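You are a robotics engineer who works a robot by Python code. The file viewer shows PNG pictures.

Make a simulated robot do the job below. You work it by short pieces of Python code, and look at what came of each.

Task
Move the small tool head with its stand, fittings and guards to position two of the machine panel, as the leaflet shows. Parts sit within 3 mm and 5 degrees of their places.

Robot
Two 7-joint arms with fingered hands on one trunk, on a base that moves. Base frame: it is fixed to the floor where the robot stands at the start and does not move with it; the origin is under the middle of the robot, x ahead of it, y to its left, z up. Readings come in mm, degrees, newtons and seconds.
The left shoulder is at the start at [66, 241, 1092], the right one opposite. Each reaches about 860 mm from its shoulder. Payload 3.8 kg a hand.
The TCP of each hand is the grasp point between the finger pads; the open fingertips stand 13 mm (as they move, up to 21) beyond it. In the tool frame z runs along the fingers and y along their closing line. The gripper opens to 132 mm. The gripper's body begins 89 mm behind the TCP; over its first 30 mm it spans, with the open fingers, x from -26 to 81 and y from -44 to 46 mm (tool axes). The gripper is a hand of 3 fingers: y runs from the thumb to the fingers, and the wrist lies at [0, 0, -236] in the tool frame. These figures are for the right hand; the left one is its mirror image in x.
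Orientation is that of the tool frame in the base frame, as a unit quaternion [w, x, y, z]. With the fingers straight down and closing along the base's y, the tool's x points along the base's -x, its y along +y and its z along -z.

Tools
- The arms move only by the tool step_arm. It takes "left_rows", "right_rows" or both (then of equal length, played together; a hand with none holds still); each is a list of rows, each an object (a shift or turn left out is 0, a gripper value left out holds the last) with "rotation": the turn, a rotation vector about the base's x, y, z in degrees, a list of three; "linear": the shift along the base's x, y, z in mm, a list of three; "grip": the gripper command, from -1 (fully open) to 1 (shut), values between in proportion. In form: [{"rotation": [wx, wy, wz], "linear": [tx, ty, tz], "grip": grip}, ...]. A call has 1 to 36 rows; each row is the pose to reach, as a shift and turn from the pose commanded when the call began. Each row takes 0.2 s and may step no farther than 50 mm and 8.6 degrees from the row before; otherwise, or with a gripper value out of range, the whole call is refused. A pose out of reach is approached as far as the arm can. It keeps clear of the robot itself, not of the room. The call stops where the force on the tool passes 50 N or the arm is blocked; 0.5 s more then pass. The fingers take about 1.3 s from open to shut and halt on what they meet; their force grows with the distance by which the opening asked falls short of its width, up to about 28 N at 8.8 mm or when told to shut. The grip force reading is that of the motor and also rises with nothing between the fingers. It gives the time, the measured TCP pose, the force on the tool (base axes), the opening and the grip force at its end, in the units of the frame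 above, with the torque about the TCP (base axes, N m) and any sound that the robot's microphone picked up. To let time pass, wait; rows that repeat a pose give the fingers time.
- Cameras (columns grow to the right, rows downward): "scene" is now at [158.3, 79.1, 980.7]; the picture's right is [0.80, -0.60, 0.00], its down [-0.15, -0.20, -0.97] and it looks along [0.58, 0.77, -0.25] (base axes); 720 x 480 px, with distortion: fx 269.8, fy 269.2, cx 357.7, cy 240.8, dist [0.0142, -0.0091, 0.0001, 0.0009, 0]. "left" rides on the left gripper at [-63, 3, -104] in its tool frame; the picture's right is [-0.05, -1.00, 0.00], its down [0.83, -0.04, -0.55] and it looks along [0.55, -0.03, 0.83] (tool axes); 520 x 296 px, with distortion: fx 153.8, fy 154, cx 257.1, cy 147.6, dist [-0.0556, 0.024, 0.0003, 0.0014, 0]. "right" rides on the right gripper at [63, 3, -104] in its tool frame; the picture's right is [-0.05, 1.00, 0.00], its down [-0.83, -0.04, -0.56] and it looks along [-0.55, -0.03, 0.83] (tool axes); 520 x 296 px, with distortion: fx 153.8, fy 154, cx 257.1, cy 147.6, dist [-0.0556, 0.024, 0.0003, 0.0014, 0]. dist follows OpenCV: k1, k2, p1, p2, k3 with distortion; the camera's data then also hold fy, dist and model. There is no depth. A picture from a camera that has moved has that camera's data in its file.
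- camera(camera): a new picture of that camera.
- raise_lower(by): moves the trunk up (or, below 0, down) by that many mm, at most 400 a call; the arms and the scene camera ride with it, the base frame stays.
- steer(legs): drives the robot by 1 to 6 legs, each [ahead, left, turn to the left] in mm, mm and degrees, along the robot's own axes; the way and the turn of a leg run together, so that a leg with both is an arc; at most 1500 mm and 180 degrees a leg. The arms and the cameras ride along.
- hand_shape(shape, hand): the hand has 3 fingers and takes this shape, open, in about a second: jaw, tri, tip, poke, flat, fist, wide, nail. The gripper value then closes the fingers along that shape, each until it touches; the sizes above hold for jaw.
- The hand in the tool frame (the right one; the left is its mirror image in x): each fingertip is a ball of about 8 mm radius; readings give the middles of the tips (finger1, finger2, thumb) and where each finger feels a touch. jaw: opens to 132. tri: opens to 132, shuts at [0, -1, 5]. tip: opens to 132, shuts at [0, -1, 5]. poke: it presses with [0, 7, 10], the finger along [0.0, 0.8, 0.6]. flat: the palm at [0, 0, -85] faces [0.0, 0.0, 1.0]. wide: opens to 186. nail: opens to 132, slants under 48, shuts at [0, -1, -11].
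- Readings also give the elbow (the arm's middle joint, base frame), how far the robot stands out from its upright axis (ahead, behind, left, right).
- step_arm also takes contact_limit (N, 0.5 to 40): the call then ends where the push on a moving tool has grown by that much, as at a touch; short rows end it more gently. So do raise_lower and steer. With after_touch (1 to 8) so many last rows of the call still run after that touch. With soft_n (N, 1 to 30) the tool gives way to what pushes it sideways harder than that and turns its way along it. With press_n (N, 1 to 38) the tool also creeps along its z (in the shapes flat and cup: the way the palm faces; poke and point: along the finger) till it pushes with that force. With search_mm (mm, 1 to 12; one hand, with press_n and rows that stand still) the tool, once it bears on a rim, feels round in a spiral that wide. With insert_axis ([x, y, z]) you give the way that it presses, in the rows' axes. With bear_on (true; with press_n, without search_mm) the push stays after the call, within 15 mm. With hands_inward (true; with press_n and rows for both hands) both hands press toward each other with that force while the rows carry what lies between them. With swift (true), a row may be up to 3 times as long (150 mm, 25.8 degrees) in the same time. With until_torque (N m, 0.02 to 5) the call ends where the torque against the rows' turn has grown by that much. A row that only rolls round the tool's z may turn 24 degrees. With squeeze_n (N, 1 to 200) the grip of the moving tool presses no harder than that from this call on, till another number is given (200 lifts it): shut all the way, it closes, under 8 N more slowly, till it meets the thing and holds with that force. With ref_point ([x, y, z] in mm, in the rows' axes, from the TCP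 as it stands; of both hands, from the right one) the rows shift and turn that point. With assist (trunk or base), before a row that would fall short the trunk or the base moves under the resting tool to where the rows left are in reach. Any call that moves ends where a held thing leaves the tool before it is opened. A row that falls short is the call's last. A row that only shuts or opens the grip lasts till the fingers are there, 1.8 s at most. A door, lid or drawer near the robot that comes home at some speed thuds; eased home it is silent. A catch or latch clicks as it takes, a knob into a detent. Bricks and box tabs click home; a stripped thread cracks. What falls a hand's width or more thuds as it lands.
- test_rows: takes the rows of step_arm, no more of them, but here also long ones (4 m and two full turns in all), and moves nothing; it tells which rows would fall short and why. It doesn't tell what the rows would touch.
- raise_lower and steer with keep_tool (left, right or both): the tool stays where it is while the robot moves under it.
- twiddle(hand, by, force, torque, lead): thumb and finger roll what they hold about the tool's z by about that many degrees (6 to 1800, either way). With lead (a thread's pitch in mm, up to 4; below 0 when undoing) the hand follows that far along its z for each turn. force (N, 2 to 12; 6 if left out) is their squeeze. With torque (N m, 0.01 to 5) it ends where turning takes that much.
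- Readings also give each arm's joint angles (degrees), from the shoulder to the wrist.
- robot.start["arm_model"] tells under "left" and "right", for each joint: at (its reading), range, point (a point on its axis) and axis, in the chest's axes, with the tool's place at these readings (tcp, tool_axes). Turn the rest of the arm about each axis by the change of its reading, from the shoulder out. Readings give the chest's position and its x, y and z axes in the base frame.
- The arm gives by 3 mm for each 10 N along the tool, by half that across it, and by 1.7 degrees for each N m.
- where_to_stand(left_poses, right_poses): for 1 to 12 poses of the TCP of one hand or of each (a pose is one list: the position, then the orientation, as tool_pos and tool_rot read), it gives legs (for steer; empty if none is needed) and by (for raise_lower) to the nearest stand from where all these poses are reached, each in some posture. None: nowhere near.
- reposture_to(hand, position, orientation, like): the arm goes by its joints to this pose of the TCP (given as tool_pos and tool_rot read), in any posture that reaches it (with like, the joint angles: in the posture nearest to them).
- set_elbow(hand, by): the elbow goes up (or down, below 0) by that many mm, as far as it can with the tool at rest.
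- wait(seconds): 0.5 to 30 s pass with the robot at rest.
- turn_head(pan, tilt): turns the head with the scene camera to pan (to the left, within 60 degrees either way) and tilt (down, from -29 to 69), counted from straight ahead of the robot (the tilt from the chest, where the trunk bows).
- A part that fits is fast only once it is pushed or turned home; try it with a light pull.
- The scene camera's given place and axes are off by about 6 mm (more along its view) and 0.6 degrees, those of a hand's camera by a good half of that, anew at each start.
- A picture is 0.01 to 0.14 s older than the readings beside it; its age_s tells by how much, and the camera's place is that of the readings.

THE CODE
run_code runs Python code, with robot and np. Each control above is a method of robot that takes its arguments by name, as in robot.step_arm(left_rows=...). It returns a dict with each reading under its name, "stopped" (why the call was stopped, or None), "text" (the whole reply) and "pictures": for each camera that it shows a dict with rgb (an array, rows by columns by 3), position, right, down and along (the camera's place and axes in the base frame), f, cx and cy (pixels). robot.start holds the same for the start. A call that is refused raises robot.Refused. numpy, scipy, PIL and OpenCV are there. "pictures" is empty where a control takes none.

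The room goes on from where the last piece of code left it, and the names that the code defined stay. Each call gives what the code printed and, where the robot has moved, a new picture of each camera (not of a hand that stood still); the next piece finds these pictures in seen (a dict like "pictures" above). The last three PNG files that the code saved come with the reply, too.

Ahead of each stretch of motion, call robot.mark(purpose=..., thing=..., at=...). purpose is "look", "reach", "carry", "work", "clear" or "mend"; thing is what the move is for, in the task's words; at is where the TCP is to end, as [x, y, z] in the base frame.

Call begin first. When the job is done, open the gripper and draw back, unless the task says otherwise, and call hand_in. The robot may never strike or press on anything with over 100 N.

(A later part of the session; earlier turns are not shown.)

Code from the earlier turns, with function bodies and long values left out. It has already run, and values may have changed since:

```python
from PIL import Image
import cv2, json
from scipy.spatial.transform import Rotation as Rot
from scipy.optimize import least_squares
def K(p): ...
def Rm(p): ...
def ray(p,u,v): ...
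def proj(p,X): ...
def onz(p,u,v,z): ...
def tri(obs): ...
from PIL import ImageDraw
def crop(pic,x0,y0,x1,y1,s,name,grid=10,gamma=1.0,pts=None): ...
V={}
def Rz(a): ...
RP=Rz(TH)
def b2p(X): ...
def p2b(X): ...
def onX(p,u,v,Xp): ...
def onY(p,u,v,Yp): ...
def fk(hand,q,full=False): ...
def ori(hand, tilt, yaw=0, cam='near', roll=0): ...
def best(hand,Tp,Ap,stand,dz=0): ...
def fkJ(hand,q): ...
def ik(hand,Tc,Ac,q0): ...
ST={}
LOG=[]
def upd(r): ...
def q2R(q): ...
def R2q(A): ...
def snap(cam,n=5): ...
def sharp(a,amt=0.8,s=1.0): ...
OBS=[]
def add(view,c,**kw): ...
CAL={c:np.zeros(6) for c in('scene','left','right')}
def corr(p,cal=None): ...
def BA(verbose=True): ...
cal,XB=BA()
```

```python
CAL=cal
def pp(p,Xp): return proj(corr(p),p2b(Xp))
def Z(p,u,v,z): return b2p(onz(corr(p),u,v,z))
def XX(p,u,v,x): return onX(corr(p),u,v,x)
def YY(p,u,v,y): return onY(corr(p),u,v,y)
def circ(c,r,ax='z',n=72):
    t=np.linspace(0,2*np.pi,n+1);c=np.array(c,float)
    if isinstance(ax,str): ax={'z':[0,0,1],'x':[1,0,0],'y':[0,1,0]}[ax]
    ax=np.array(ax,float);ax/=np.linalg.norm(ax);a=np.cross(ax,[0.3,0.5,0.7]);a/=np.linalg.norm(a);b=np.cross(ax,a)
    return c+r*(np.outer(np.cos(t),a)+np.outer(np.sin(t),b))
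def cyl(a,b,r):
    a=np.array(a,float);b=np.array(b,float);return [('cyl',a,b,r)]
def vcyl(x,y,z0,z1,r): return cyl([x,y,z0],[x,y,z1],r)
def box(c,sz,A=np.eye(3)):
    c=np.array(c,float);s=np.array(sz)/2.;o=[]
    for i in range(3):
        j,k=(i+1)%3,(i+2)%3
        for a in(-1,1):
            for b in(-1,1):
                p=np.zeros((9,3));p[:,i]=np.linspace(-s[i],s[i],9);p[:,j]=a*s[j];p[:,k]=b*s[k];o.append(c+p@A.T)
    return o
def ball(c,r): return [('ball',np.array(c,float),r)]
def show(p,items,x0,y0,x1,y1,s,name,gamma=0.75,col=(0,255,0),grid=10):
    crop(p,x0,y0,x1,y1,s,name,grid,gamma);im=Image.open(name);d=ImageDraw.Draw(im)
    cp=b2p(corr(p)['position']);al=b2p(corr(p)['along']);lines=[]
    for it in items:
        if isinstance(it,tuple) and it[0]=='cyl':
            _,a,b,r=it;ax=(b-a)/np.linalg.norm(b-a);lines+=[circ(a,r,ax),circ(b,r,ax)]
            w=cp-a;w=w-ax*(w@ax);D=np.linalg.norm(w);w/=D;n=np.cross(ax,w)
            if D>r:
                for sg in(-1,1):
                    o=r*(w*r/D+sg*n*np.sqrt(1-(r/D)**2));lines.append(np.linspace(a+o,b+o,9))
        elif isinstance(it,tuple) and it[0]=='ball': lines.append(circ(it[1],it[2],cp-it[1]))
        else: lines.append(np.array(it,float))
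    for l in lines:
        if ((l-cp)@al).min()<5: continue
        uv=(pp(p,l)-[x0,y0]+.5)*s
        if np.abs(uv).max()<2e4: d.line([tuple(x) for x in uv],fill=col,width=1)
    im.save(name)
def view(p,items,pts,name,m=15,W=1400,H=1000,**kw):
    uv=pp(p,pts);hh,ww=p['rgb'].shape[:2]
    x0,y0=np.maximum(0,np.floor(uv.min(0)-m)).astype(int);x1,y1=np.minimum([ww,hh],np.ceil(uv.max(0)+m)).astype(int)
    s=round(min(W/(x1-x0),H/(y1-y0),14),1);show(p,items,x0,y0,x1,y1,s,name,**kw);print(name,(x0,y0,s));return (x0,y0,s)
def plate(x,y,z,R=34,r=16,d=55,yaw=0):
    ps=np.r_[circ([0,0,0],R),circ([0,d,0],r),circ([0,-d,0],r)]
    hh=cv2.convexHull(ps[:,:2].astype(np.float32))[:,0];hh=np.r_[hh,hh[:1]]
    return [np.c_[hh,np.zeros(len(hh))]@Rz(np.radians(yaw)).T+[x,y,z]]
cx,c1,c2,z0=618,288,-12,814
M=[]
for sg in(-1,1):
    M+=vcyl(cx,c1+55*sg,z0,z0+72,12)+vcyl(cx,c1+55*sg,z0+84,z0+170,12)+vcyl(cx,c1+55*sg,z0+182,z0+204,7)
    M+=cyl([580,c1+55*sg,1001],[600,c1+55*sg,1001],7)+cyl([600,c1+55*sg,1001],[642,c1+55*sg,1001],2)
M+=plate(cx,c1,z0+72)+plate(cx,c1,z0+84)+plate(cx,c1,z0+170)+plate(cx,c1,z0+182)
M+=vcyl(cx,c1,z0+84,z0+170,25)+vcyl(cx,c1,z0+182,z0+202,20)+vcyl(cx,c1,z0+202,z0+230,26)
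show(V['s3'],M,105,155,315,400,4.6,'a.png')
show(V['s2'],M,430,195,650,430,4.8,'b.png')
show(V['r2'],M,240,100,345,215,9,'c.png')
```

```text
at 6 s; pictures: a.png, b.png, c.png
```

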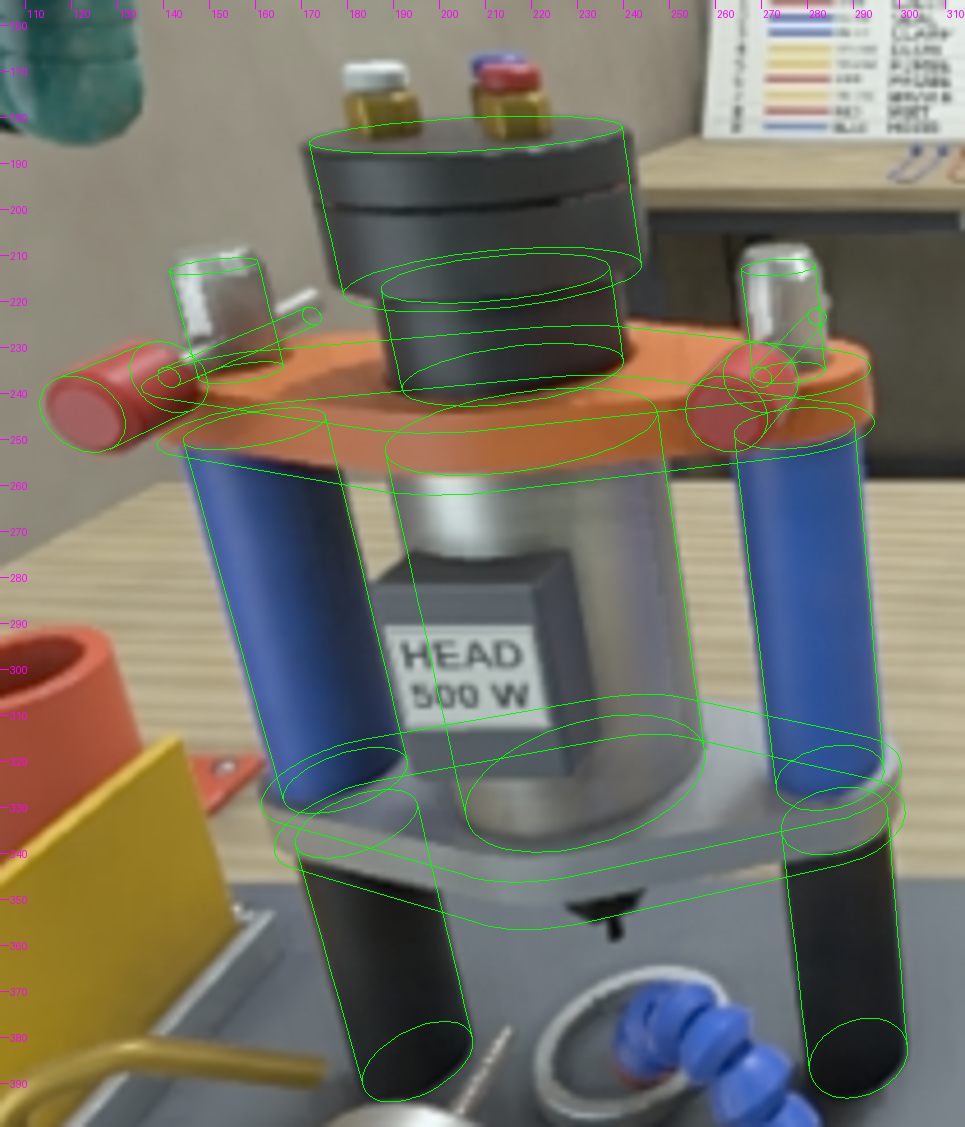

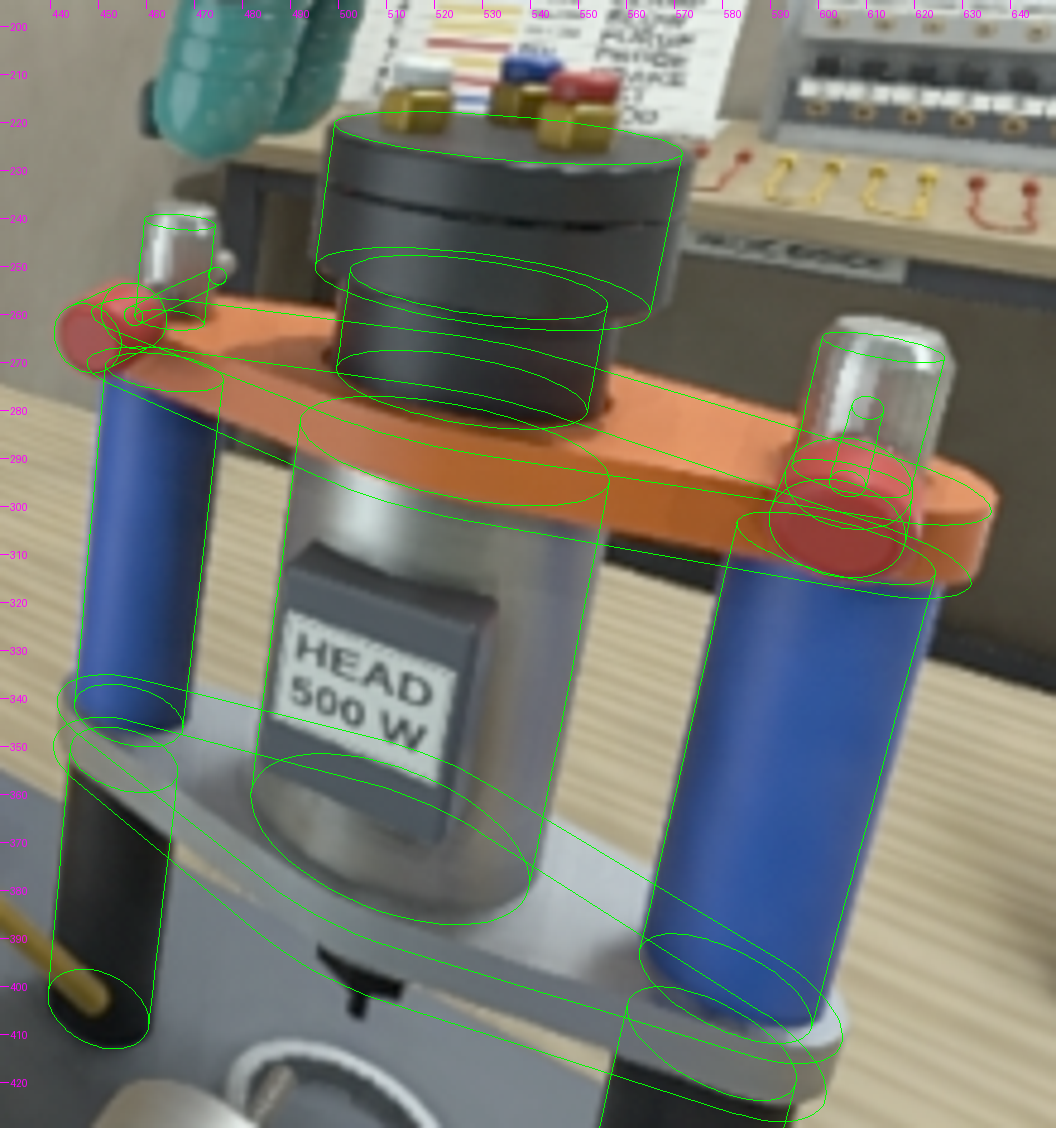

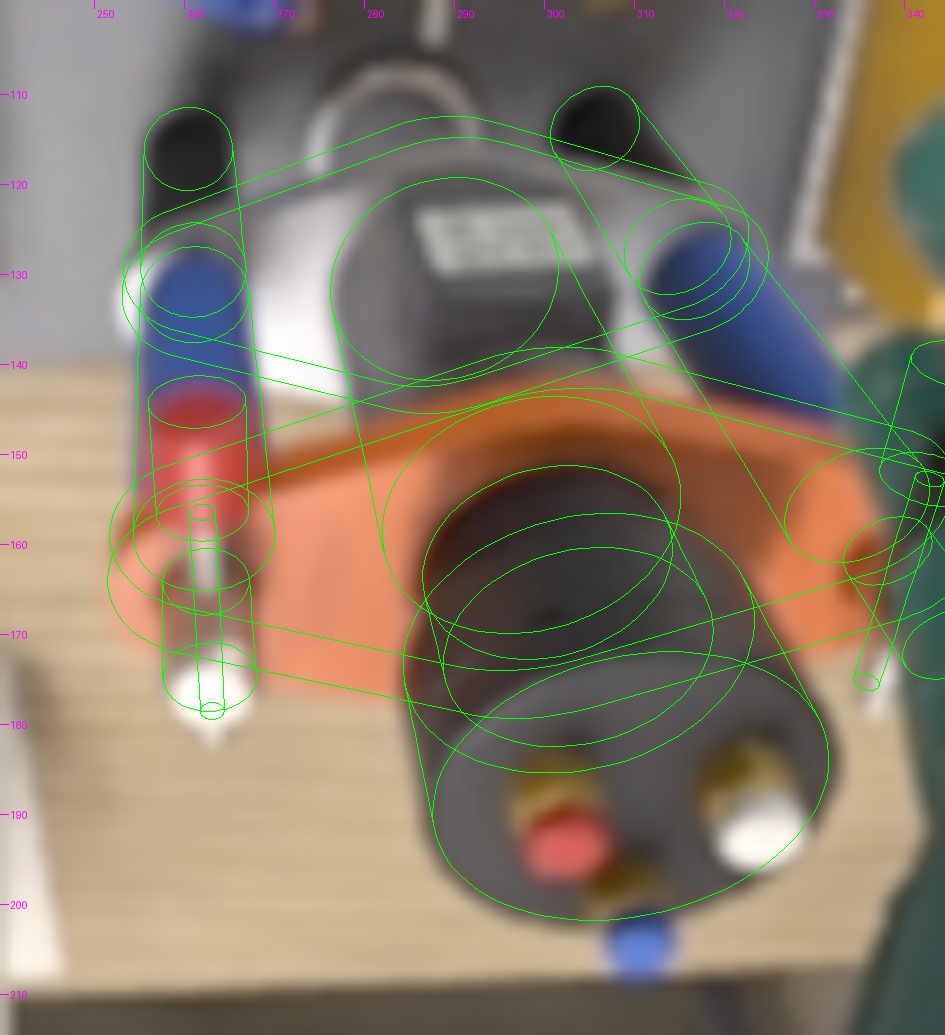

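```python
def pose(hand,st=None):
    st=st or ST;return b2p(st[hand+'_tool_pos']),RP.T@q2R(st[hand+'_tool_rot'])
def intool(p,hand,u,v,ax,val):
    T,A=pose(hand,p['st']);c=corr(p);o=A.T@(b2p(c['position'])-T);d=A.T@b2p(ray(c,u,v));return o+d*(val-o[ax])/d[ax]
p=V['s3'];print(pose('right'),pose('left'))
crop(p,255,0,400,200,5,'a.png',10,0.7)
for nm,uv,x in [('th dist',(359.5,133.5),9),('th dist L',(342.5,133.5),9),('th mid',(331,60.5),11),('th mid R',(352,60.5),11),('f dist',(58,132.5),21),('f mid',(57,52),23)]:
    print(nm,intool(p,'right',*uv,0,x))
T,A=pose('right')
M=[]
for tp in ST['right_fingertips']: M+=ball(T+A@np.array(tp),8)
show(p,M,20,0,400,200,3.8,'b.png')
M+=box(T+A@[63,3,-104],[24,24,24],A)+box(T+A@[0,1,-113],[54,90,50],A)
show(V['l2'],M,340,20,520,160,8,'c.png')
```

```text
(array([ 536.8,  227.7, 1067.9]), array([[-1.,  0.,  0.],
       [ 0.,  1., -0.],
       [-0., -0., -1.]])) (array([ 475.4,  477.6, 1262.1]), array([[-1.,  0.,  0.],
       [ 0.,  1., -0.],
       [-0., -0., -1.]]))
th dist [  9.  -70.7 -13.6]
th dist L [  9.  -61.9 -13.6]
th mid [ 11.  -57.2 -45.3]
th mid R [ 11.  -67.  -45.3]
f dist [ 21.   72.  -13.8]
f mid [ 23.   59.1 -46. ]
at 6 s; pictures: a.png, b.png, c.png
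```

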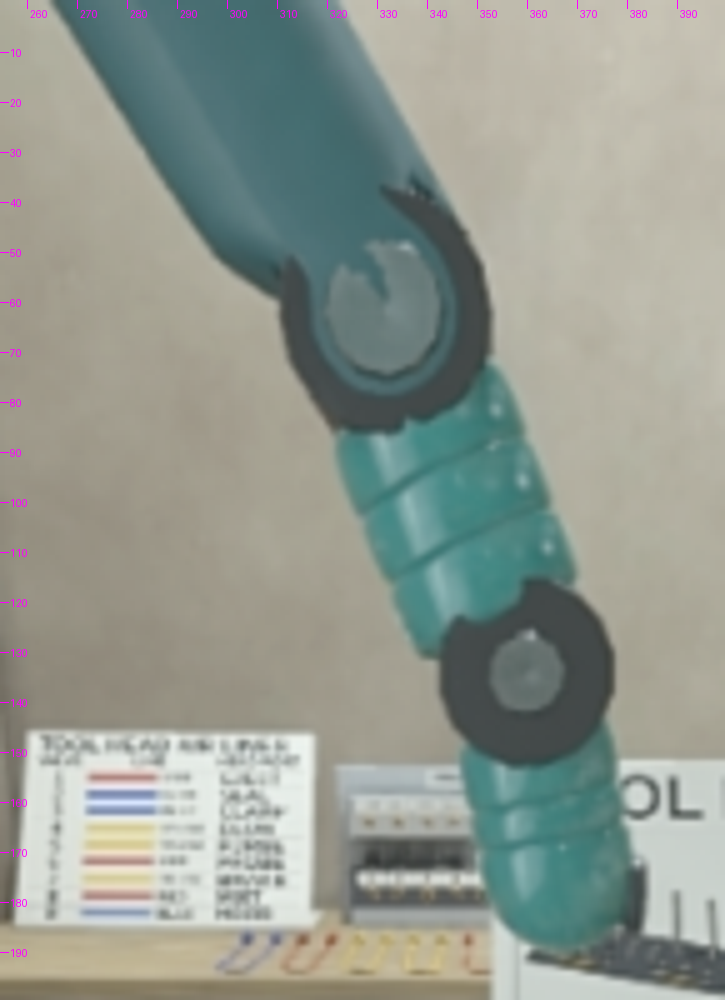

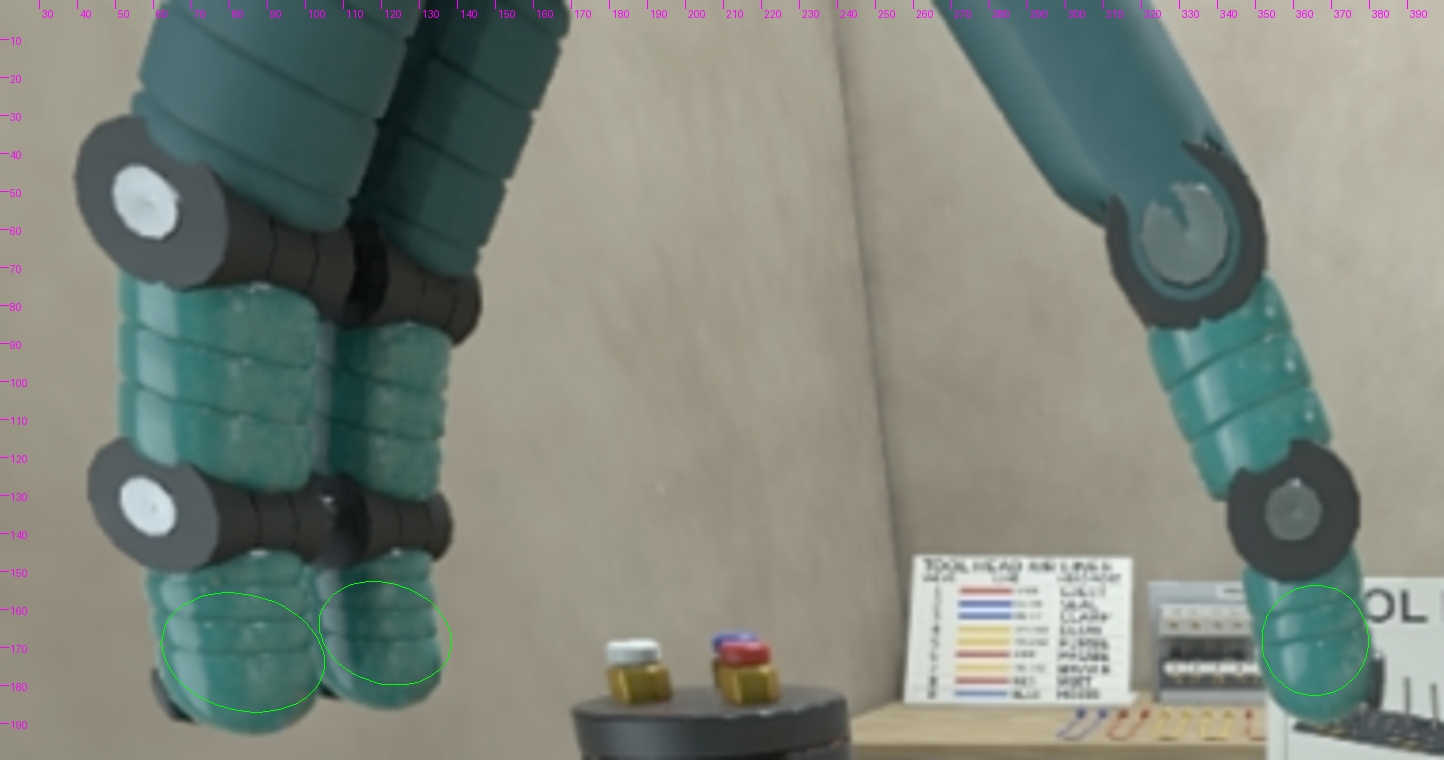

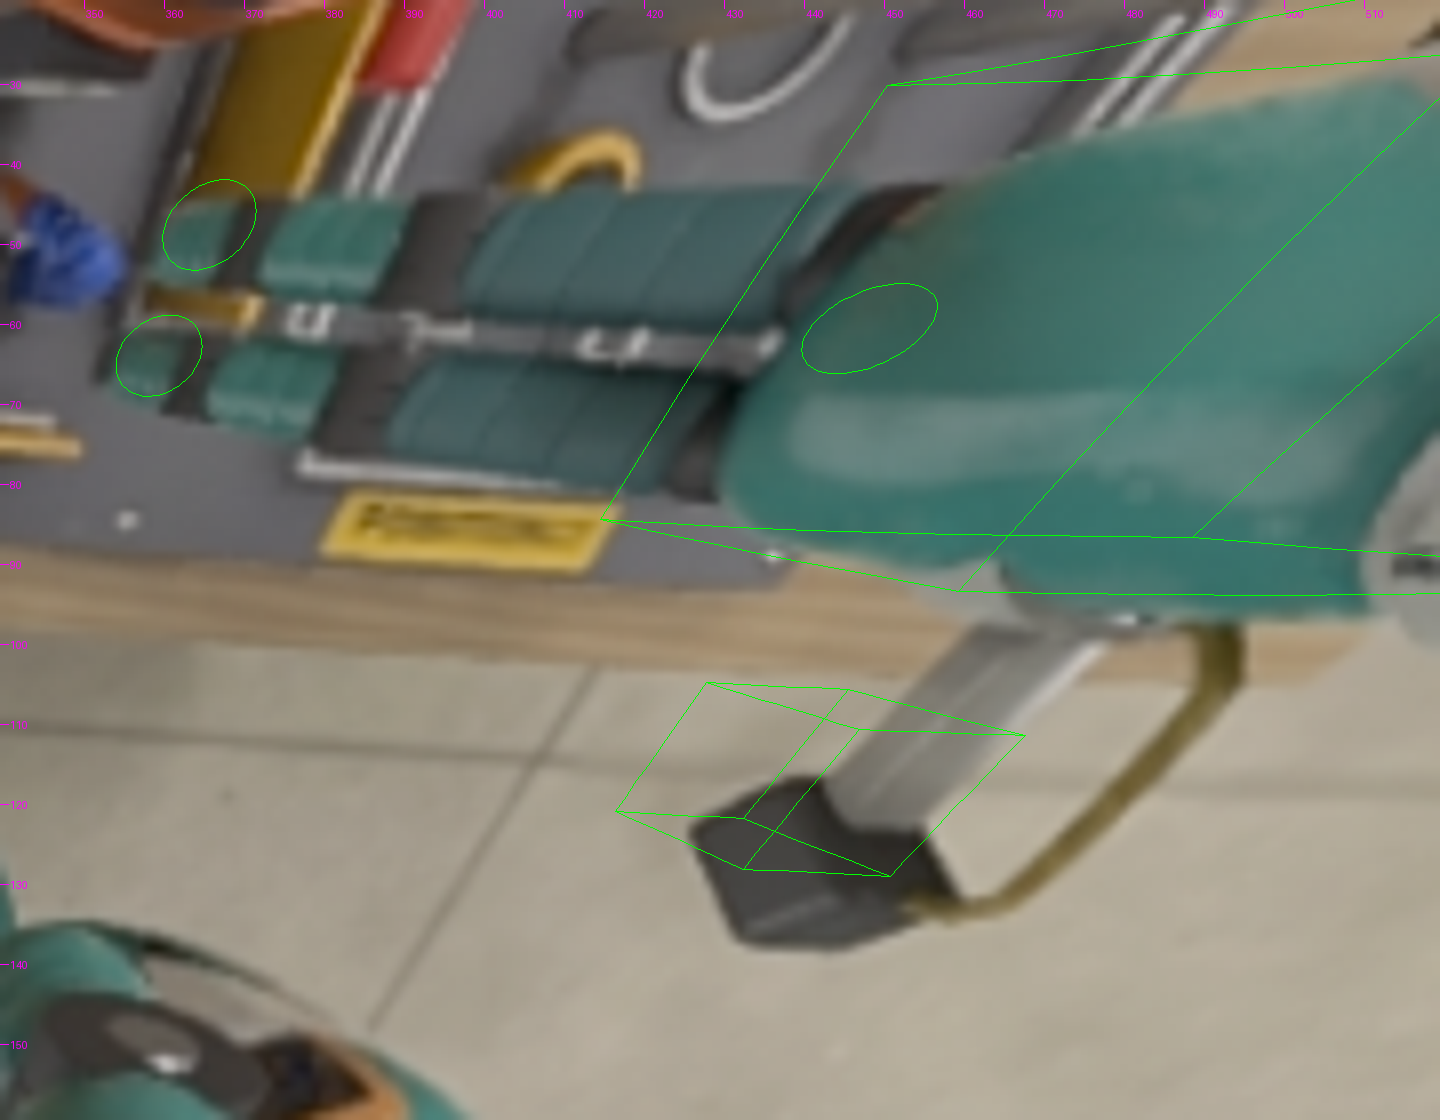

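```python
from scipy.spatial.transform import Slerp
def g_of(w): return float(np.clip(1-w/66.,-1,1))
def ang(A,B): return np.degrees(np.linalg.norm(Rot.from_matrix(A@B.T).as_rotvec()))
def plan(hand,wps,v=40,w=7.5,blend=25,start=None,w0=None,acc=14,vend=None):
    """wps: list of (pos, A or None, width or None[, blend]) in the panel frame -> list of (pos,A,width)"""
    T0,A0=start or pose(hand);W0=w0 if w0 is not None else GW[hand]
    Ps=[np.array(T0,float)];As=[A0];Ws=[W0];Bs=[0]
    for wp in wps:
        Ps.append(np.array(wp[0],float));As.append(wp[1] if len(wp)>1 and wp[1] is not None else As[-1]);Ws.append(wp[2] if len(wp)>2 and wp[2] is not None else Ws[-1]);Bs.append(wp[3] if len(wp)>3 else blend)
    n=len(Ps);Ls=[max(np.linalg.norm(Ps[i+1]-Ps[i]),1e-3) for i in range(n-1)]
    S=np.r_[0,np.cumsum([max(Ls[i],ang(As[i+1],As[i])*v/w) for i in range(n-1)])]
    sl=Slerp(S,Rot.from_matrix(np.array(As)));ss=np.linspace(0,S[-1],1500)
    Pa=np.array(Ps);lin=lambda s:np.stack([np.interp(s,S,Pa[:,k]) for k in range(3)],-1)
    X=lin(ss)
    for i in range(1,n-1):
        b=Bs[i]
        if b<=0: continue
        a=S[i]-min(b/Ls[i-1],.5)*(S[i]-S[i-1]);c=S[i]+min(b/Ls[i],.5)*(S[i+1]-S[i]);m=(ss>a)&(ss<c)
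        t=np.interp(ss[m],[a,S[i],c],[0,.5,1])[:,None];X[m]=(1-t)**2*lin(a)+2*t*(1-t)*Ps[i]+t*t*lin(c)
    # speed profile (per row), slower in tight bends
    ds=S[-1]/1499;vm=np.full(1500,float(v))
    for i in range(1,n-1):
        d0=(Ps[i]-Ps[i-1])/Ls[i-1];d1=(Ps[i+1]-Ps[i])/Ls[i];turn=np.linalg.norm(d1-d0)
        if turn>.3: vm[np.argmin(abs(ss-S[i]))]=min(v,max(5,1.2*min(Bs[i],Ls[i]/2,Ls[i-1]/2)/turn))
    vm[0]=2;vm[-1]=vend or 2
    for i in range(1,1500): vm[i]=min(vm[i],np.sqrt(vm[i-1]**2+2*acc*ds))
    for i in range(1498,-1,-1): vm[i]=min(vm[i],np.sqrt(vm[i+1]**2+2*acc*0.7*ds))
    tt=np.r_[0,np.cumsum(ds/((vm[1:]+vm[:-1])/2))];N=max(1,int(np.ceil(tt[-1])))
    sk=np.clip(np.interp(np.arange(1,N+1)*tt[-1]/N,tt,ss),0,S[-1])
    return [(np.array([np.interp(s,ss,X[:,k]) for k in range(3)]),sl(s).as_matrix(),float(np.interp(s,S,Ws))) for s in sk]
GW={'left':132.,'right':132.}
def torows(hand,path,base=None,grip=True):
    T0,A0=base or pose(hand);rows=[]
    for T,A,W in path:
        r={'linear':[round(float(x),2) for x in p2b(T-T0)],'rotation':[round(float(x),3) for x in p2b(np.degrees(Rot.from_matrix(A@A0.T).as_rotvec()))]}
        if grip: r['grip']=round(g_of(W),4)
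        rows.append(r)
    return rows
def eul(A):
    z=A[:,2];return 'z=%s y=%s'%(np.round(z,3).tolist(),np.round(A[:,1],3).tolist())
def rep(hand,r=None,tgt=None):
    T,A=pose(hand)
    s=f"t={ST['time']} {hand} p={np.round(T,1).tolist()} F={np.round(b2p(ST[hand+'_ft_force']),1).tolist()} M={np.round(b2p(ST[hand+'_ft_torque']),2).tolist()} w={ST[hand+'_grip_width']} gf={ST[hand+'_gripper_force']}"
    if tgt is not None: s+=f" err={np.round(T-tgt[0],1).tolist()} rot={np.round(np.degrees(Rot.from_matrix(A@tgt[1].T).as_rotvec()),1).tolist()}"
    print(s);print('   q',ST[hand+'_joint angles'],'tips',ST[hand+'_fingertips'])
    if r is not None:
        if r['stopped']: print('   STOPPED:',r['stopped'])
        known=('time','left_','right_','trunk','robot x','stands','chest','head pan')
        for l in r['text'].split('\n'):
            if not l.startswith(known) or 'touch' in l.split(':')[0]: print('   >',l)
def run(hand,path,hold=0,**kw):
    path=list(path)+[path[-1]]*hold;out=None;base=None
    k=int(np.ceil(len(path)/36));m=int(np.ceil(len(path)/k))
    for i in range(0,len(path),m):
        ch=path[i:i+m];out=upd(robot.step_arm(**{hand+'_rows':torows(hand,ch,base)},**kw));GW[hand]=ch[-1][2]
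        if out['stopped']: break
        base=ch[-1][:2]
    rep(hand,out,path[-1]);return out
def test(hand,path):
    st=max(1,int(np.ceil(len(path)/36)));p=path[::-1][::st][::-1]
    t=robot.test_rows(**{hand+'_rows':torows(hand,p)})['text'];print(len(path),'rows:',t[:600])
def mark(purpose,thing,T): robot.mark(purpose=purpose,thing=thing,at=[round(float(x),1) for x in p2b(T)])
TOP=ori('right',0,90)
path=plan('right',[([580,262,1098],ori('right',0,55),90),([618,288,1085],TOP,80)])
test('right',path)
for T,A,W in path: print(T,round(ang(A,TOP)),round(W))
```

```text
16 rows: every row is in reach
right fingertips at the last pose, as now bent (base frame): [[383.0, 474.0, 1079.0], [373.0, 496.0, 1079.0], [514.0, 545.0, 1080.0]]
[ 538.   228.6 1068.7] 89 131
[ 541.   231.  1070.9] 85 128
[ 545.9  234.9 1074.3] 79 123
[ 551.5  239.3 1078.1] 72 118
[ 557.   243.8 1082. ] 64 112
[ 562.6  248.2 1085.9] 57 107
[ 568.2  252.6 1089.3] 50 102
[ 573.9  256.9 1091.8] 43 96
[ 579.7  261.3 1093.3] 36 91
[ 586.8  266.5 1093.8] 29 88
[ 594.4  271.8 1092.8] 22 86
[ 602.1  277.1 1090.4] 15 84
[ 608.8  281.7 1088.2] 9 82
[ 613.6  285.  1086.5] 4 81
[ 616.7  287.1 1085.4] 1 80
[ 618.  288. 1085.] 0 80
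at 6 s; pictures: scene
```

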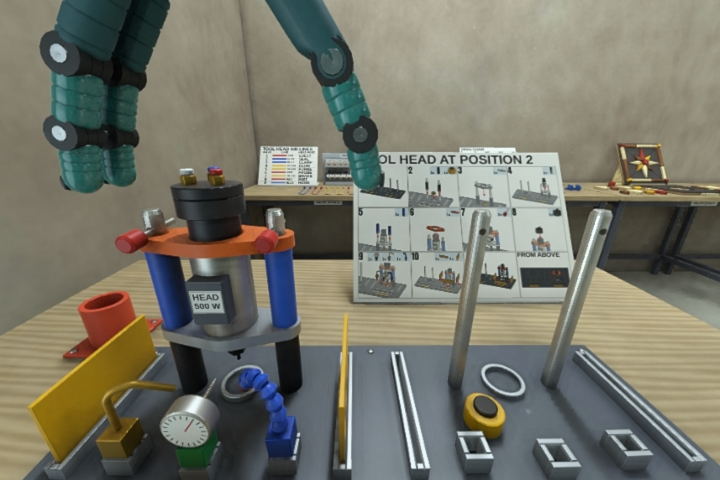

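```python
mark('reach','cap of the tool head',[618,288,1038])
path=plan('right',[([582,262,1097],ori('right',0,55),90),([618,288,1080],TOP,78)])
r=run('right',path)
V['s4']=snap('scene');V['r4']=snap('right')
T,A=pose('right');M=[]
for tp in ST['right_fingertips']: M+=ball(T+A@np.array(tp),8)
M+=vcyl(cx,c1,1018,1044,27.5)
show(V['s4'],M,90,0,400,270,3.8,'a.png')
for sg in(-1,1): M+=vcyl(cx,c1+55*sg,997,1018,7.5)+cyl([580,c1+55*sg,1001],[600,c1+55*sg,1002],7.2)
M+=plate(cx,c1,997,31)
show(V['r4'],M,150,0,400,250,4,'b.png')
```

```text
t=10.1 right p=[616.4, 289.0, 1078.9] F=[-0.6, 1.3, -0.1] M=[-0.01, -0.01, 0.01] w=77.7 gf=0.0 err=[-1.6, 1.0, -1.1] rot=[-0.1, 0.1, -0.1]
   q [108.7, 10.2, -62.9, 59.2, 92.9, -101.9, -107.7] tips [[12.3, 46.9, 5.1], [-11.9, 47.0, 5.2], [0.2, -46.9, 4.7]]
   > right joints allow a turn about the tool's z of: [280.0, -60.0]
at 10 s; pictures: scene, right, a.png, b.png
```

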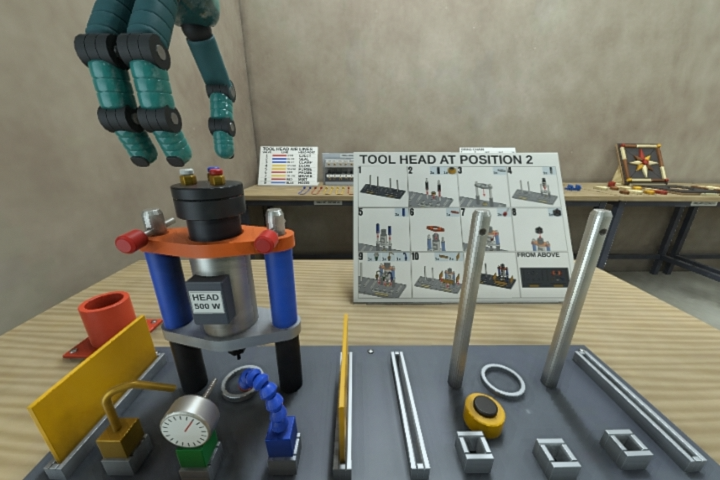

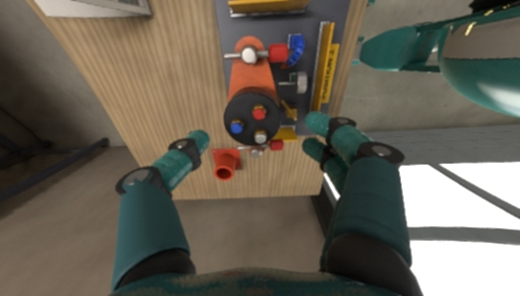

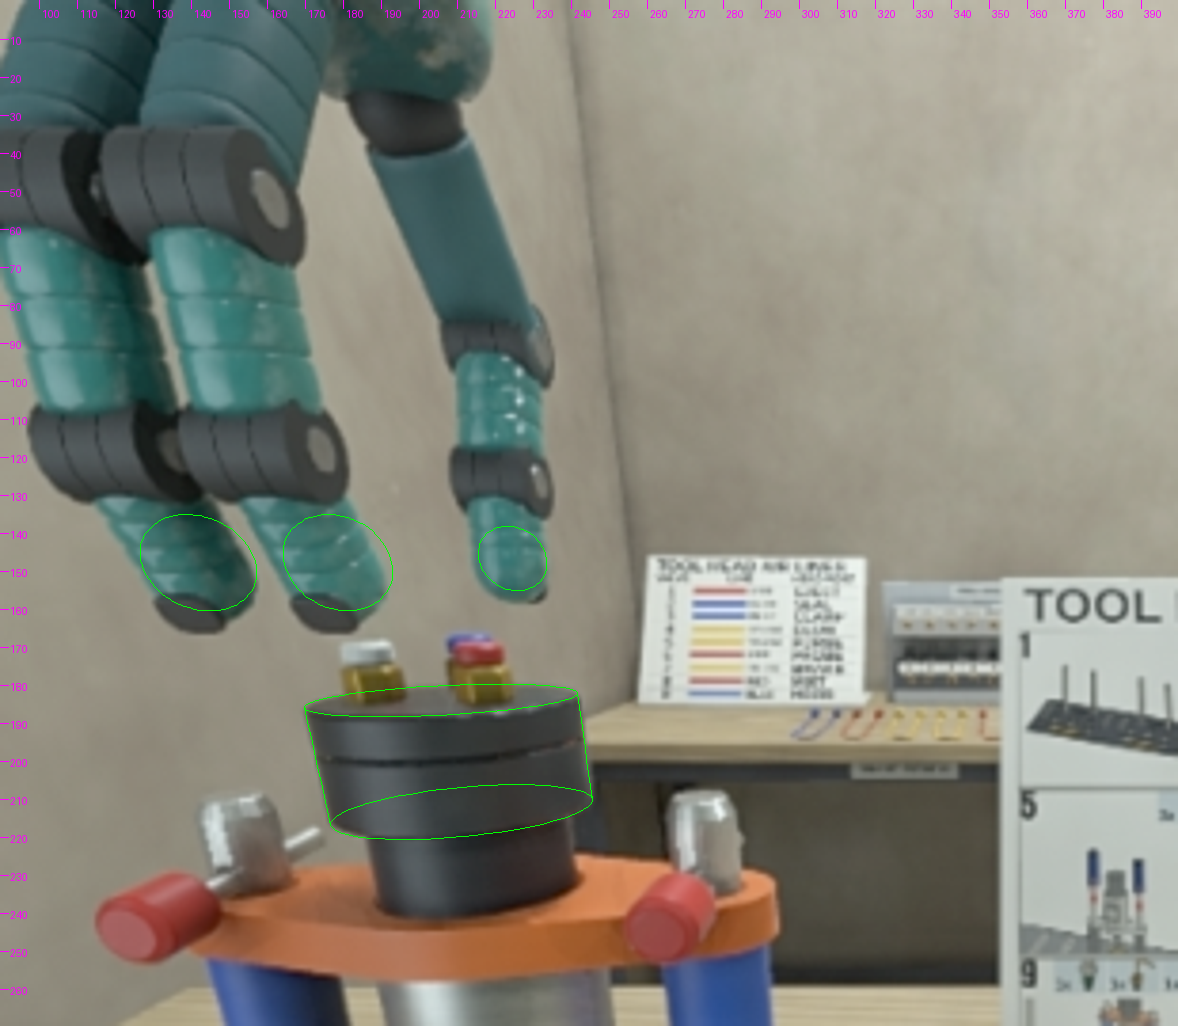

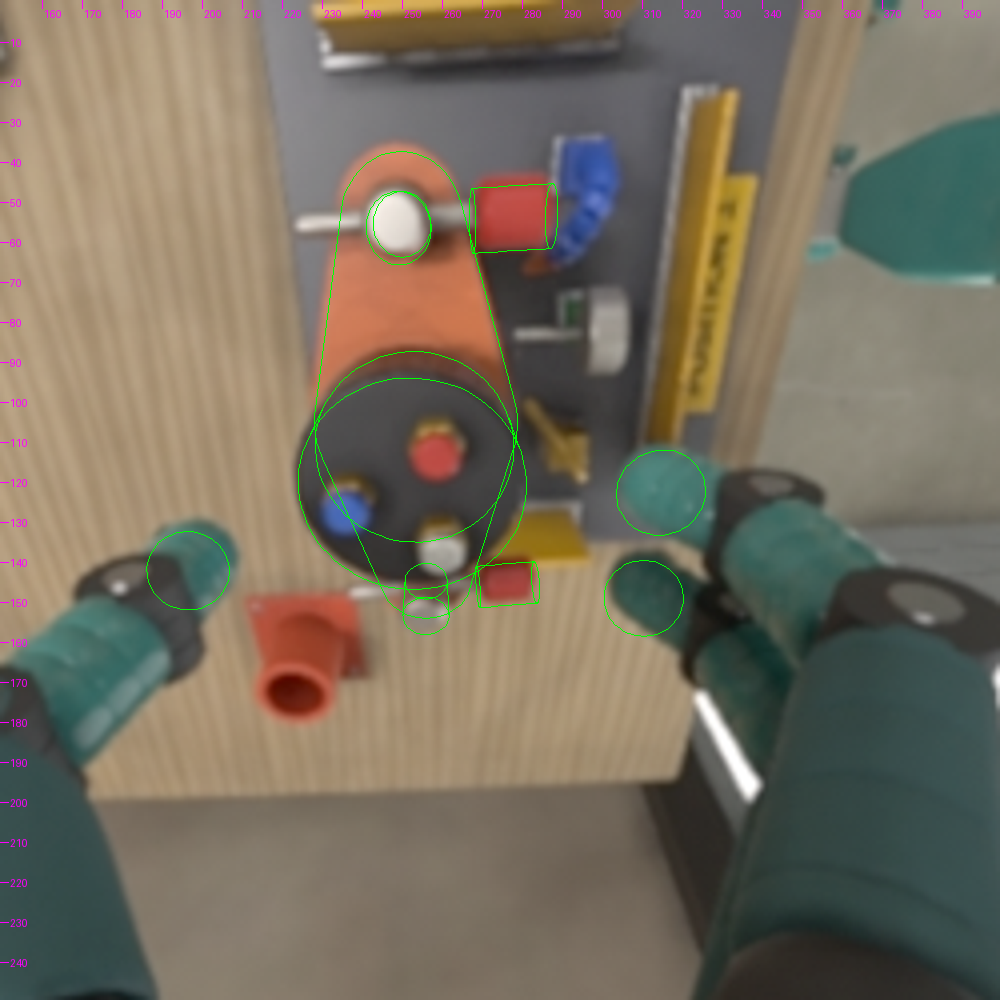

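```python
add('r4',(150,0,4),red=(437,457),blue=(346,514),white=(442,553),p1R=(398,220),BR1=(757,176),BL1=(713,412))
CAL,XB=BA(False)
print({n:b2p(XB[n]) for n in('red','white','blue','p1R','p1L','ring2','kR','kL')})
print('pin R tip',Z(V['r4'],150+296/4-.5,225/4-.5,1004.5),'knob',Z(V['r4'],150+472/4-.5,217/4-.5,1002),Z(V['r4'],150+555/4-.5,214/4-.5,1001))
def tipsP(hand):
    T,A=pose(hand);return T+np.array(ST[hand+'_fingertips'])@A.T
def circ3(hand):
    t=np.array(ST[hand+'_fingertips']);a=2*(t[1:,:2]-t[0,:2]);b=(t[1:,:2]**2).sum(1)-(t[0,:2]**2).sum();c=np.linalg.solve(a,b)
    T,A=pose(hand);ct=np.r_[c,t[:,2].mean()];print('held centre tool',ct,'panel',T+A@ct,'r',round(np.linalg.norm(t[0,:2]-c)-8,1));return ct
def grip(hand,N,w=0.,**kw):
    r=upd(robot.step_arm(**{hand+'_rows':[{'grip':g_of(w)}]},squeeze_n=N,**kw));GW[hand]=w;rep(hand,r);return r
r=run('right',plan('right',[([619,288,1034.5],TOP,70)],v=25))
r=grip('right',18);circ3('right')
```

```text
rms 0.3359408794546749
scene [ 1.82  1.83  1.38 -0.44 -0.41  0.09] [0.46 1.67 0.54 0.05 0.06 0.04]
left [-0.69  1.5  -2.17 -0.33 -0.09  0.25] [1.5  1.73 1.98 0.21 0.14 0.13]
right [ 1.75  1.9  -0.97 -0.22  0.01  0.08] [0.37 0.99 1.5  0.1  0.05 0.05]
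  out ('r2', 'TR2') [-0.3 -1. ]
  out ('s0', 'BR2') [0.8 0.4]
  out ('r0', 'BR2') [0.2 0.9]
  out ('l0', 'TR2') [ 0.2 -0.8]
  out ('s3', 'p1R') [-0.5  0.9]
  out ('s2', 'kR') [-0.4  2.1]
  out ('s1', 'kL') [-0.8  0.1]
{'red': array([ 612.3,  275. , 1058. ]), 'white': array([ 612.1,  299.1, 1058.3]), 'blue': array([ 633.3,  287.2, 1058.1]), 'p1R': array([ 618.7,  232.2, 1022.4]), 'p1L': array([ 618.7,  342.2, 1022.1]), 'ring2': array([618. , -13.2, 821.4]), 'kR': array([ 581.7,  232. , 1002. ]), 'kL': array([ 580.4,  341.4, 1002.3])}
pin R tip [ 645.2  232.  1004.5] knob [ 600.7  232.9 1002. ] [ 579.4  233.4 1001. ]
t=11.3 right p=[620.2, 287.0, 1033.9] F=[-0.7, -0.3, 0.0] M=[0.06, -0.01, 0.0] w=70.0 gf=0.0 err=[1.2, -1.0, -0.6] rot=[-0.1, 0.1, -0.3]
   q [104.0, 10.1, -64.7, 62.1, 90.0, -98.6, -106.9] tips [[12.1, 43.1, 5.4], [-11.6, 42.8, 5.3], [0.4, -44.6, 4.1]]
   > right joints allow a turn about the tool's z of: [280.0, -60.0]
t=12.9 right p=[620.5, 287.2, 1034.2] F=[1.2, -0.9, 0.2] M=[0.03, -0.01, 0.01] w=47.7 gf=18.0
   q [104.1, 10.1, -64.7, 62.0, 90.1, -98.7, -106.9] tips [[12.3, 31.6, 5.4], [-11.8, 31.8, 4.6], [0.3, -32.2, 4.2]]
   > right_touch: [[10.7, 25.5, 5.2], [-10.3, 27.9, 5.0], [-1.1, -27.4, 4.3]]
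   > right joints allow a turn about the tool's z of: [280.0, -60.0]
held centre tool [-0.   0.9  4.7] panel [ 619.6  287.2 1029.5] r 25.1
at 13 s; pictures: scene, right
```

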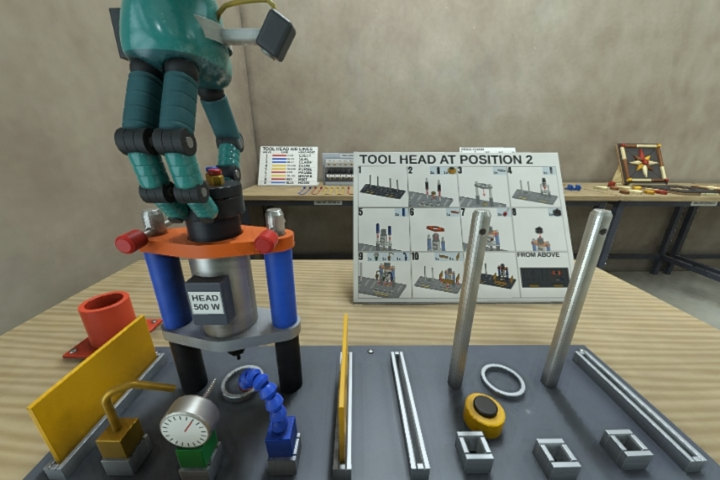

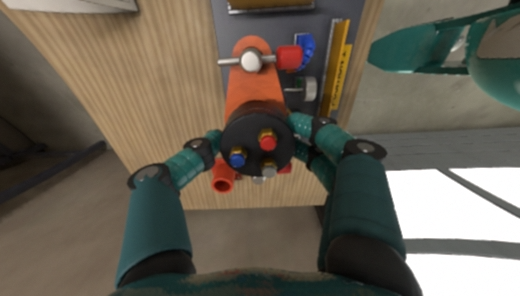

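```python
def orth(R): U,_,Vt=np.linalg.svd(R);return U@Vt
MOUNT={}
for hd,k in(('right','r0'),('left','l0')):
    p=V[k];A=q2R(p['st'][hd+'_tool_rot']);MOUNT[hd]=(A.T@(p['position']-p['st'][hd+'_tool_pos']),A.T@orth(Rm(p)).T);print(MOUNT[hd][0])
def campose(p):
    t,Rc=MOUNT[p['cam']];A=orth(Rm(p)).T@Rc.T;return b2p(p['position']-A@t),RP.T@A
for k in('r0','r1','r2','r4','l0','l1','l2'):
    T,A=campose(V[k]);T1,A1=pose(V[k]['cam'],V[k]['st']);print(k,T,T-T1,round(ang(A,A1),2))
V['r5']=snap('right');V['s5']=snap('scene')
print(campose(V['r5'])[0],pose('right')[0])
for k in('s3','s4','s5'): print(b2p(V[k]['position']),V[k]['st']['chest position'])
```

```text
[  63.1    3.6 -103.7]
[ -62.8    2.2 -105.6]
r0 [360.6 -88.6 986.5] [-0. -0.  0.] 0.0
r1 [ 360.1  -87.3 1064.3] [-1.   0.7 -3.2] 0.08
r2 [ 536.4  227.5 1065.4] [-0.5 -0.3 -2.2] 0.21
r4 [ 616.4  289.2 1076.8] [-0.   0.2 -2.1] 0.15
l0 [ 407.3  166.5 1180.8] [0. 0. 0.] 0.0
l1 [ 407.5  166.3 1258.8] [ 0.1  0.6 -2.5] 0.14
l2 [ 475.6  480.3 1259.9] [-0.1  2.4 -1.8] 0.22
[ 617.8  286.5 1033.1] [ 620.5  287.2 1034.2]
[ 376.9  160.5 1080. ] [74.4, 209.7, 1182.7]
[ 376.9  160.5 1080. ] [74.4, 209.7, 1182.7]
[ 377.   160.5 1080. ] [74.6, 209.7, 1182.7]
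at 13 s; pictures: none, as the robot has not moved
```

```python
p=dict(r['pictures']['right']);p['cam']='right';print(campose(p)[0],campose(V['r5'])[0])
def fkP(hand,st):
    T,A=fk(hand,st[hand+'_joint angles']);C=orth(np.array(st['chest axes']).T);return b2p(np.array(st['chest position'])+C@T),RP.T@C@A
for l in LOG:
    if 'right_tool_pos' in l: print(l['time'],'R',b2p(l['right_tool_pos']),fkP('right',l)[0],'L',b2p(l['left_tool_pos']),fkP('left',l)[0],b2p(l['chest position']))
for k in('r0','r1','r2','r4','r5','l0','l1','l2'):
    p=V[k];T,A=pose(p['cam'],p['st']);print(k,b2p(p['position'])-A@[63*(1 if k[0]=='r' else -1),3,-104],T)
p=snap('left',1);print(campose(p)[0],campose(V['l2'])[0])
```

```text
Traceback (most recent call last):
  File "code24", line 2, in <module>
    p=dict(r['pictures']['right']);p['cam']='right';print(campose(p)[0],campose(V['r5'])[0])
           ~~~~~~~~~~~~~^^^^^^^^^
KeyError: 'right'
at 13 s; pictures: none, as the robot has not moved
```

```python
print(r['pictures'].keys())
p=dict(seen['right']) if 'right' in seen else None
if p: p['cam']='right';print(campose(p)[0],campose(V['r5'])[0])
def fkP(hand,st):
    T,A=fk(hand,st[hand+'_joint angles']);C=orth(np.array(st['chest axes']).T);return b2p(np.array(st['chest position'])+C@T),RP.T@C@A
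for l in LOG:
    if 'right_tool_pos' in l: print(l['time'],'R',b2p(l['right_tool_pos']),fkP('right',l)[0],'L',b2p(l['left_tool_pos']),fkP('left',l)[0],b2p(l['chest position']))
for k in('r0','r1','r2','r4','r5','l0','l1','l2'):
    p=V[k];T,A=pose(p['cam'],p['st']);print(k,b2p(p['position'])-A@[63*(1 if k[0]=='r' else -1),3,-104],T)
p=snap('left',1);print(campose(p)[0],campose(V['l2'])[0])
```

```text
dict_keys([])
[ 617.8  286.5 1033.1] [ 617.8  286.5 1033.1]
0.0 R [360.6 -88.6 986.5] [361.4 -87.  988. ] L [ 407.3  166.5 1180.8] [ 407.4  166.6 1183.2] [  31.   -12.8 1101.2]
2.1 R [ 361.1  -87.9 1067.5] [ 361.2  -87.1 1065.6] L [ 407.4  165.7 1261.3] [ 407.5  166.5 1260.4] [ -14.9    7.9 1181.3]
4.9 R [ 537.   227.8 1067.6] [ 536.5  226.2 1067.6] L [ 475.7  477.9 1261.7] [ 475.9  476.8 1262.2] [ 154.   161.  1182.7]
6.4 R [ 536.8  227.7 1067.9] [ 536.3  226.  1067.7] L [ 475.4  477.6 1262.1] [ 475.6  476.4 1262.9] [ 153.8  160.8 1182.7]
10.1 R [ 616.4  289.  1078.9] [ 617.4  286.7 1079. ] L [ 475.4  477.6 1262.1] [ 475.6  476.4 1262.9] [ 153.8  160.8 1182.7]
11.3 R [ 620.2  287.  1033.9] [ 619.7  284.9 1034.3] L [ 475.2  477.6 1262.2] [ 475.5  476.5 1262.9] [ 153.8  160.7 1182.7]
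12.9 R [ 620.5  287.2 1034.2] [ 619.9  284.7 1035. ] L [ 475.4  477.6 1262.1] [ 475.8  476.3 1262.9] [ 154.   160.7 1182.7]
r0 [360.7 -88.  986.2] [360.6 -88.6 986.5]
r1 [ 360.3  -86.8 1064. ] [ 361.1  -87.9 1067.5]
r2 [ 536.4  227.9 1065.1] [ 537.   227.8 1067.6]
r4 [ 615.9  289.2 1076.6] [ 616.4  289.  1078.9]
r5 [ 617.6  286.5 1032.9] [ 620.5  287.2 1034.2]
l0 [ 406.8  165.8 1182.4] [ 407.3  166.5 1180.8]
l1 [ 407.1  165.3 1260.3] [ 407.4  165.7 1261.3]
l2 [ 475.7  479.1 1261.4] [ 475.7  477.9 1261.7]
[ 475.4  480.  1260.3] [ 475.6  480.3 1259.9]
at 13 s; pictures: none, as the robot has not moved
```

```python
for hd in('right','left'): MOUNT[hd]=(np.array([63.*(1 if hd=='right' else -1),3,-104.3]),MOUNT[hd][1])
def meanR(As,w): return orth(sum(a*b for a,b in zip(As,w)))
CMD={'right':(np.array([619.8,286.7,1034.1]),pose('right')[1]),'left':(np.array([475.6,478.2,1261.6]),pose('left')[1])}
CMD['right']=(CMD['right'][0],meanR([TOP,pose('right')[1]],[.5,.5]))
HIST=[]
def meas(hand):
    p=robot.camera(camera=hand)['pictures'][hand];p['cam']=hand
    Tc,Ac=campose(p);T,A=pose(hand);return (T+Tc)/2,meanR([A,Ac],[.4,.6])
def fuse(hand,tgt,stopped,d=None,gain=0.15):
    Tm,Am=meas(hand);T,A=tgt;e=Tm-T
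    HIST.append((ST['time'],hand,T.copy(),e,bool(stopped)))
    if stopped:
        if d is not None and np.linalg.norm(e-d*(e@d))<3: CMD[hand]=(T+d*(e@d)+0.4*(e-d*(e@d)),meanR([A,Am],[.6,.4]))
        else: CMD[hand]=(Tm,Am)
    else: CMD[hand]=(T+gain*e,meanR([A,Am],[1-gain,gain]))
    print('   meas',Tm,'dev',e,'rot',np.degrees(Rot.from_matrix(Am@A.T).as_rotvec()),'cmd',CMD[hand][0])
_plan=plan
def plan(hand,wps,**kw):
    kw.setdefault('start',CMD[hand]);return _plan(hand,wps,**kw)
def run(hand,path,hold=0,gain=0.15,keepgrip=None,**kw):
    path=list(path)+[path[-1]]*hold;out=None;base=CMD[hand];T0=base[0]
    k=int(np.ceil(len(path)/36));m=int(np.ceil(len(path)/k))
    for i in range(0,len(path),m):
        ch=path[i:i+m];out=upd(robot.step_arm(**{hand+'_rows':torows(hand,ch,base)},**kw))
        if out['stopped']: break
        base=ch[-1][:2]
    GW[hand]=ch[-1][2]
    rep(hand,out);d=path[-1][0]-T0;d=d/np.linalg.norm(d) if np.linalg.norm(d)>.1 else None
    fuse(hand,path[-1][:2],out['stopped'] or 'press_n' in kw,d,gain);return out
def test(hand,path):
    st=max(1,int(np.ceil(len(path)/36)));p=path[::-1][::st][::-1]
    t=robot.test_rows(**{hand+'_rows':torows(hand,p,CMD[hand])})['text'];print(len(path),'rows:',t.split('\n'+hand+' fingertips')[0][:700])
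def rep(hand,r=None,tgt=None):
    T,A=pose(hand)
    print(f"t={ST['time']} {hand} p={np.round(T,1).tolist()} F={np.round(b2p(ST[hand+'_ft_force']),1).tolist()} M={np.round(b2p(ST[hand+'_ft_torque']),2).tolist()} w={ST[hand+'_grip_width']} gf={ST[hand+'_gripper_force']}")
    print('   q',ST[hand+'_joint angles'],'tips',ST[hand+'_fingertips'])
    if r is not None:
        if r['stopped']: print('   STOPPED:',r['stopped'])
        known=('time','left_','right_','trunk','robot x','stands','chest','head pan','left joints allow','right joints allow')
        for l in r['text'].split('\n'):
            key=l.split(':')[0]
            if not l.startswith(known) or (key.startswith(hand+'_') and not key.endswith(('tool_pos','tool_rot','ft_force','ft_torque','grip_width','gripper_force','shape','fingertips','joint angles','elbow'))): print('   >',l)
def dz(hand,d): return CMD[hand][0]+np.array([0,0,d])
REC={'cap1':CMD['right'][0].copy()}
PK={'cap':np.array([500,-215.])}
mark('carry','cap of the tool head',[500,-215,818])
r=run('right',plan('right',[(dz('right',34),TOP)],v=12),hold=2)
V['s6']=snap('scene');crop(V['s6'],110,90,310,270,5.5,'a.png',10,0.65)
```

```text
t=14.2 right p=[619.1, 285.7, 1067.8] F=[0.1, 0.5, -0.2] M=[-0.04, -0.02, 0.05] w=47.7 gf=17.9
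   q [108.0, 10.7, -64.3, 60.1, 93.2, -100.5, -108.2] tips [[11.7, 30.5, 5.8], [-11.8, 31.8, 4.6], [-0.5, -32.6, 4.1]]
   > right_mean force: [0.03, 0.44, -0.39]
   > right_touch: [[10.1, 26.0, 5.0], [-10.3, 27.5, 4.9], [-1.2, -26.7, 4.2]]
   meas [ 619.   285.8 1066.3] dev [-0.8 -0.9 -1.8] rot [-0.   0.2  0.2] cmd [ 619.7  286.6 1067.8]
at 14 s; pictures: scene, right, a.png
```

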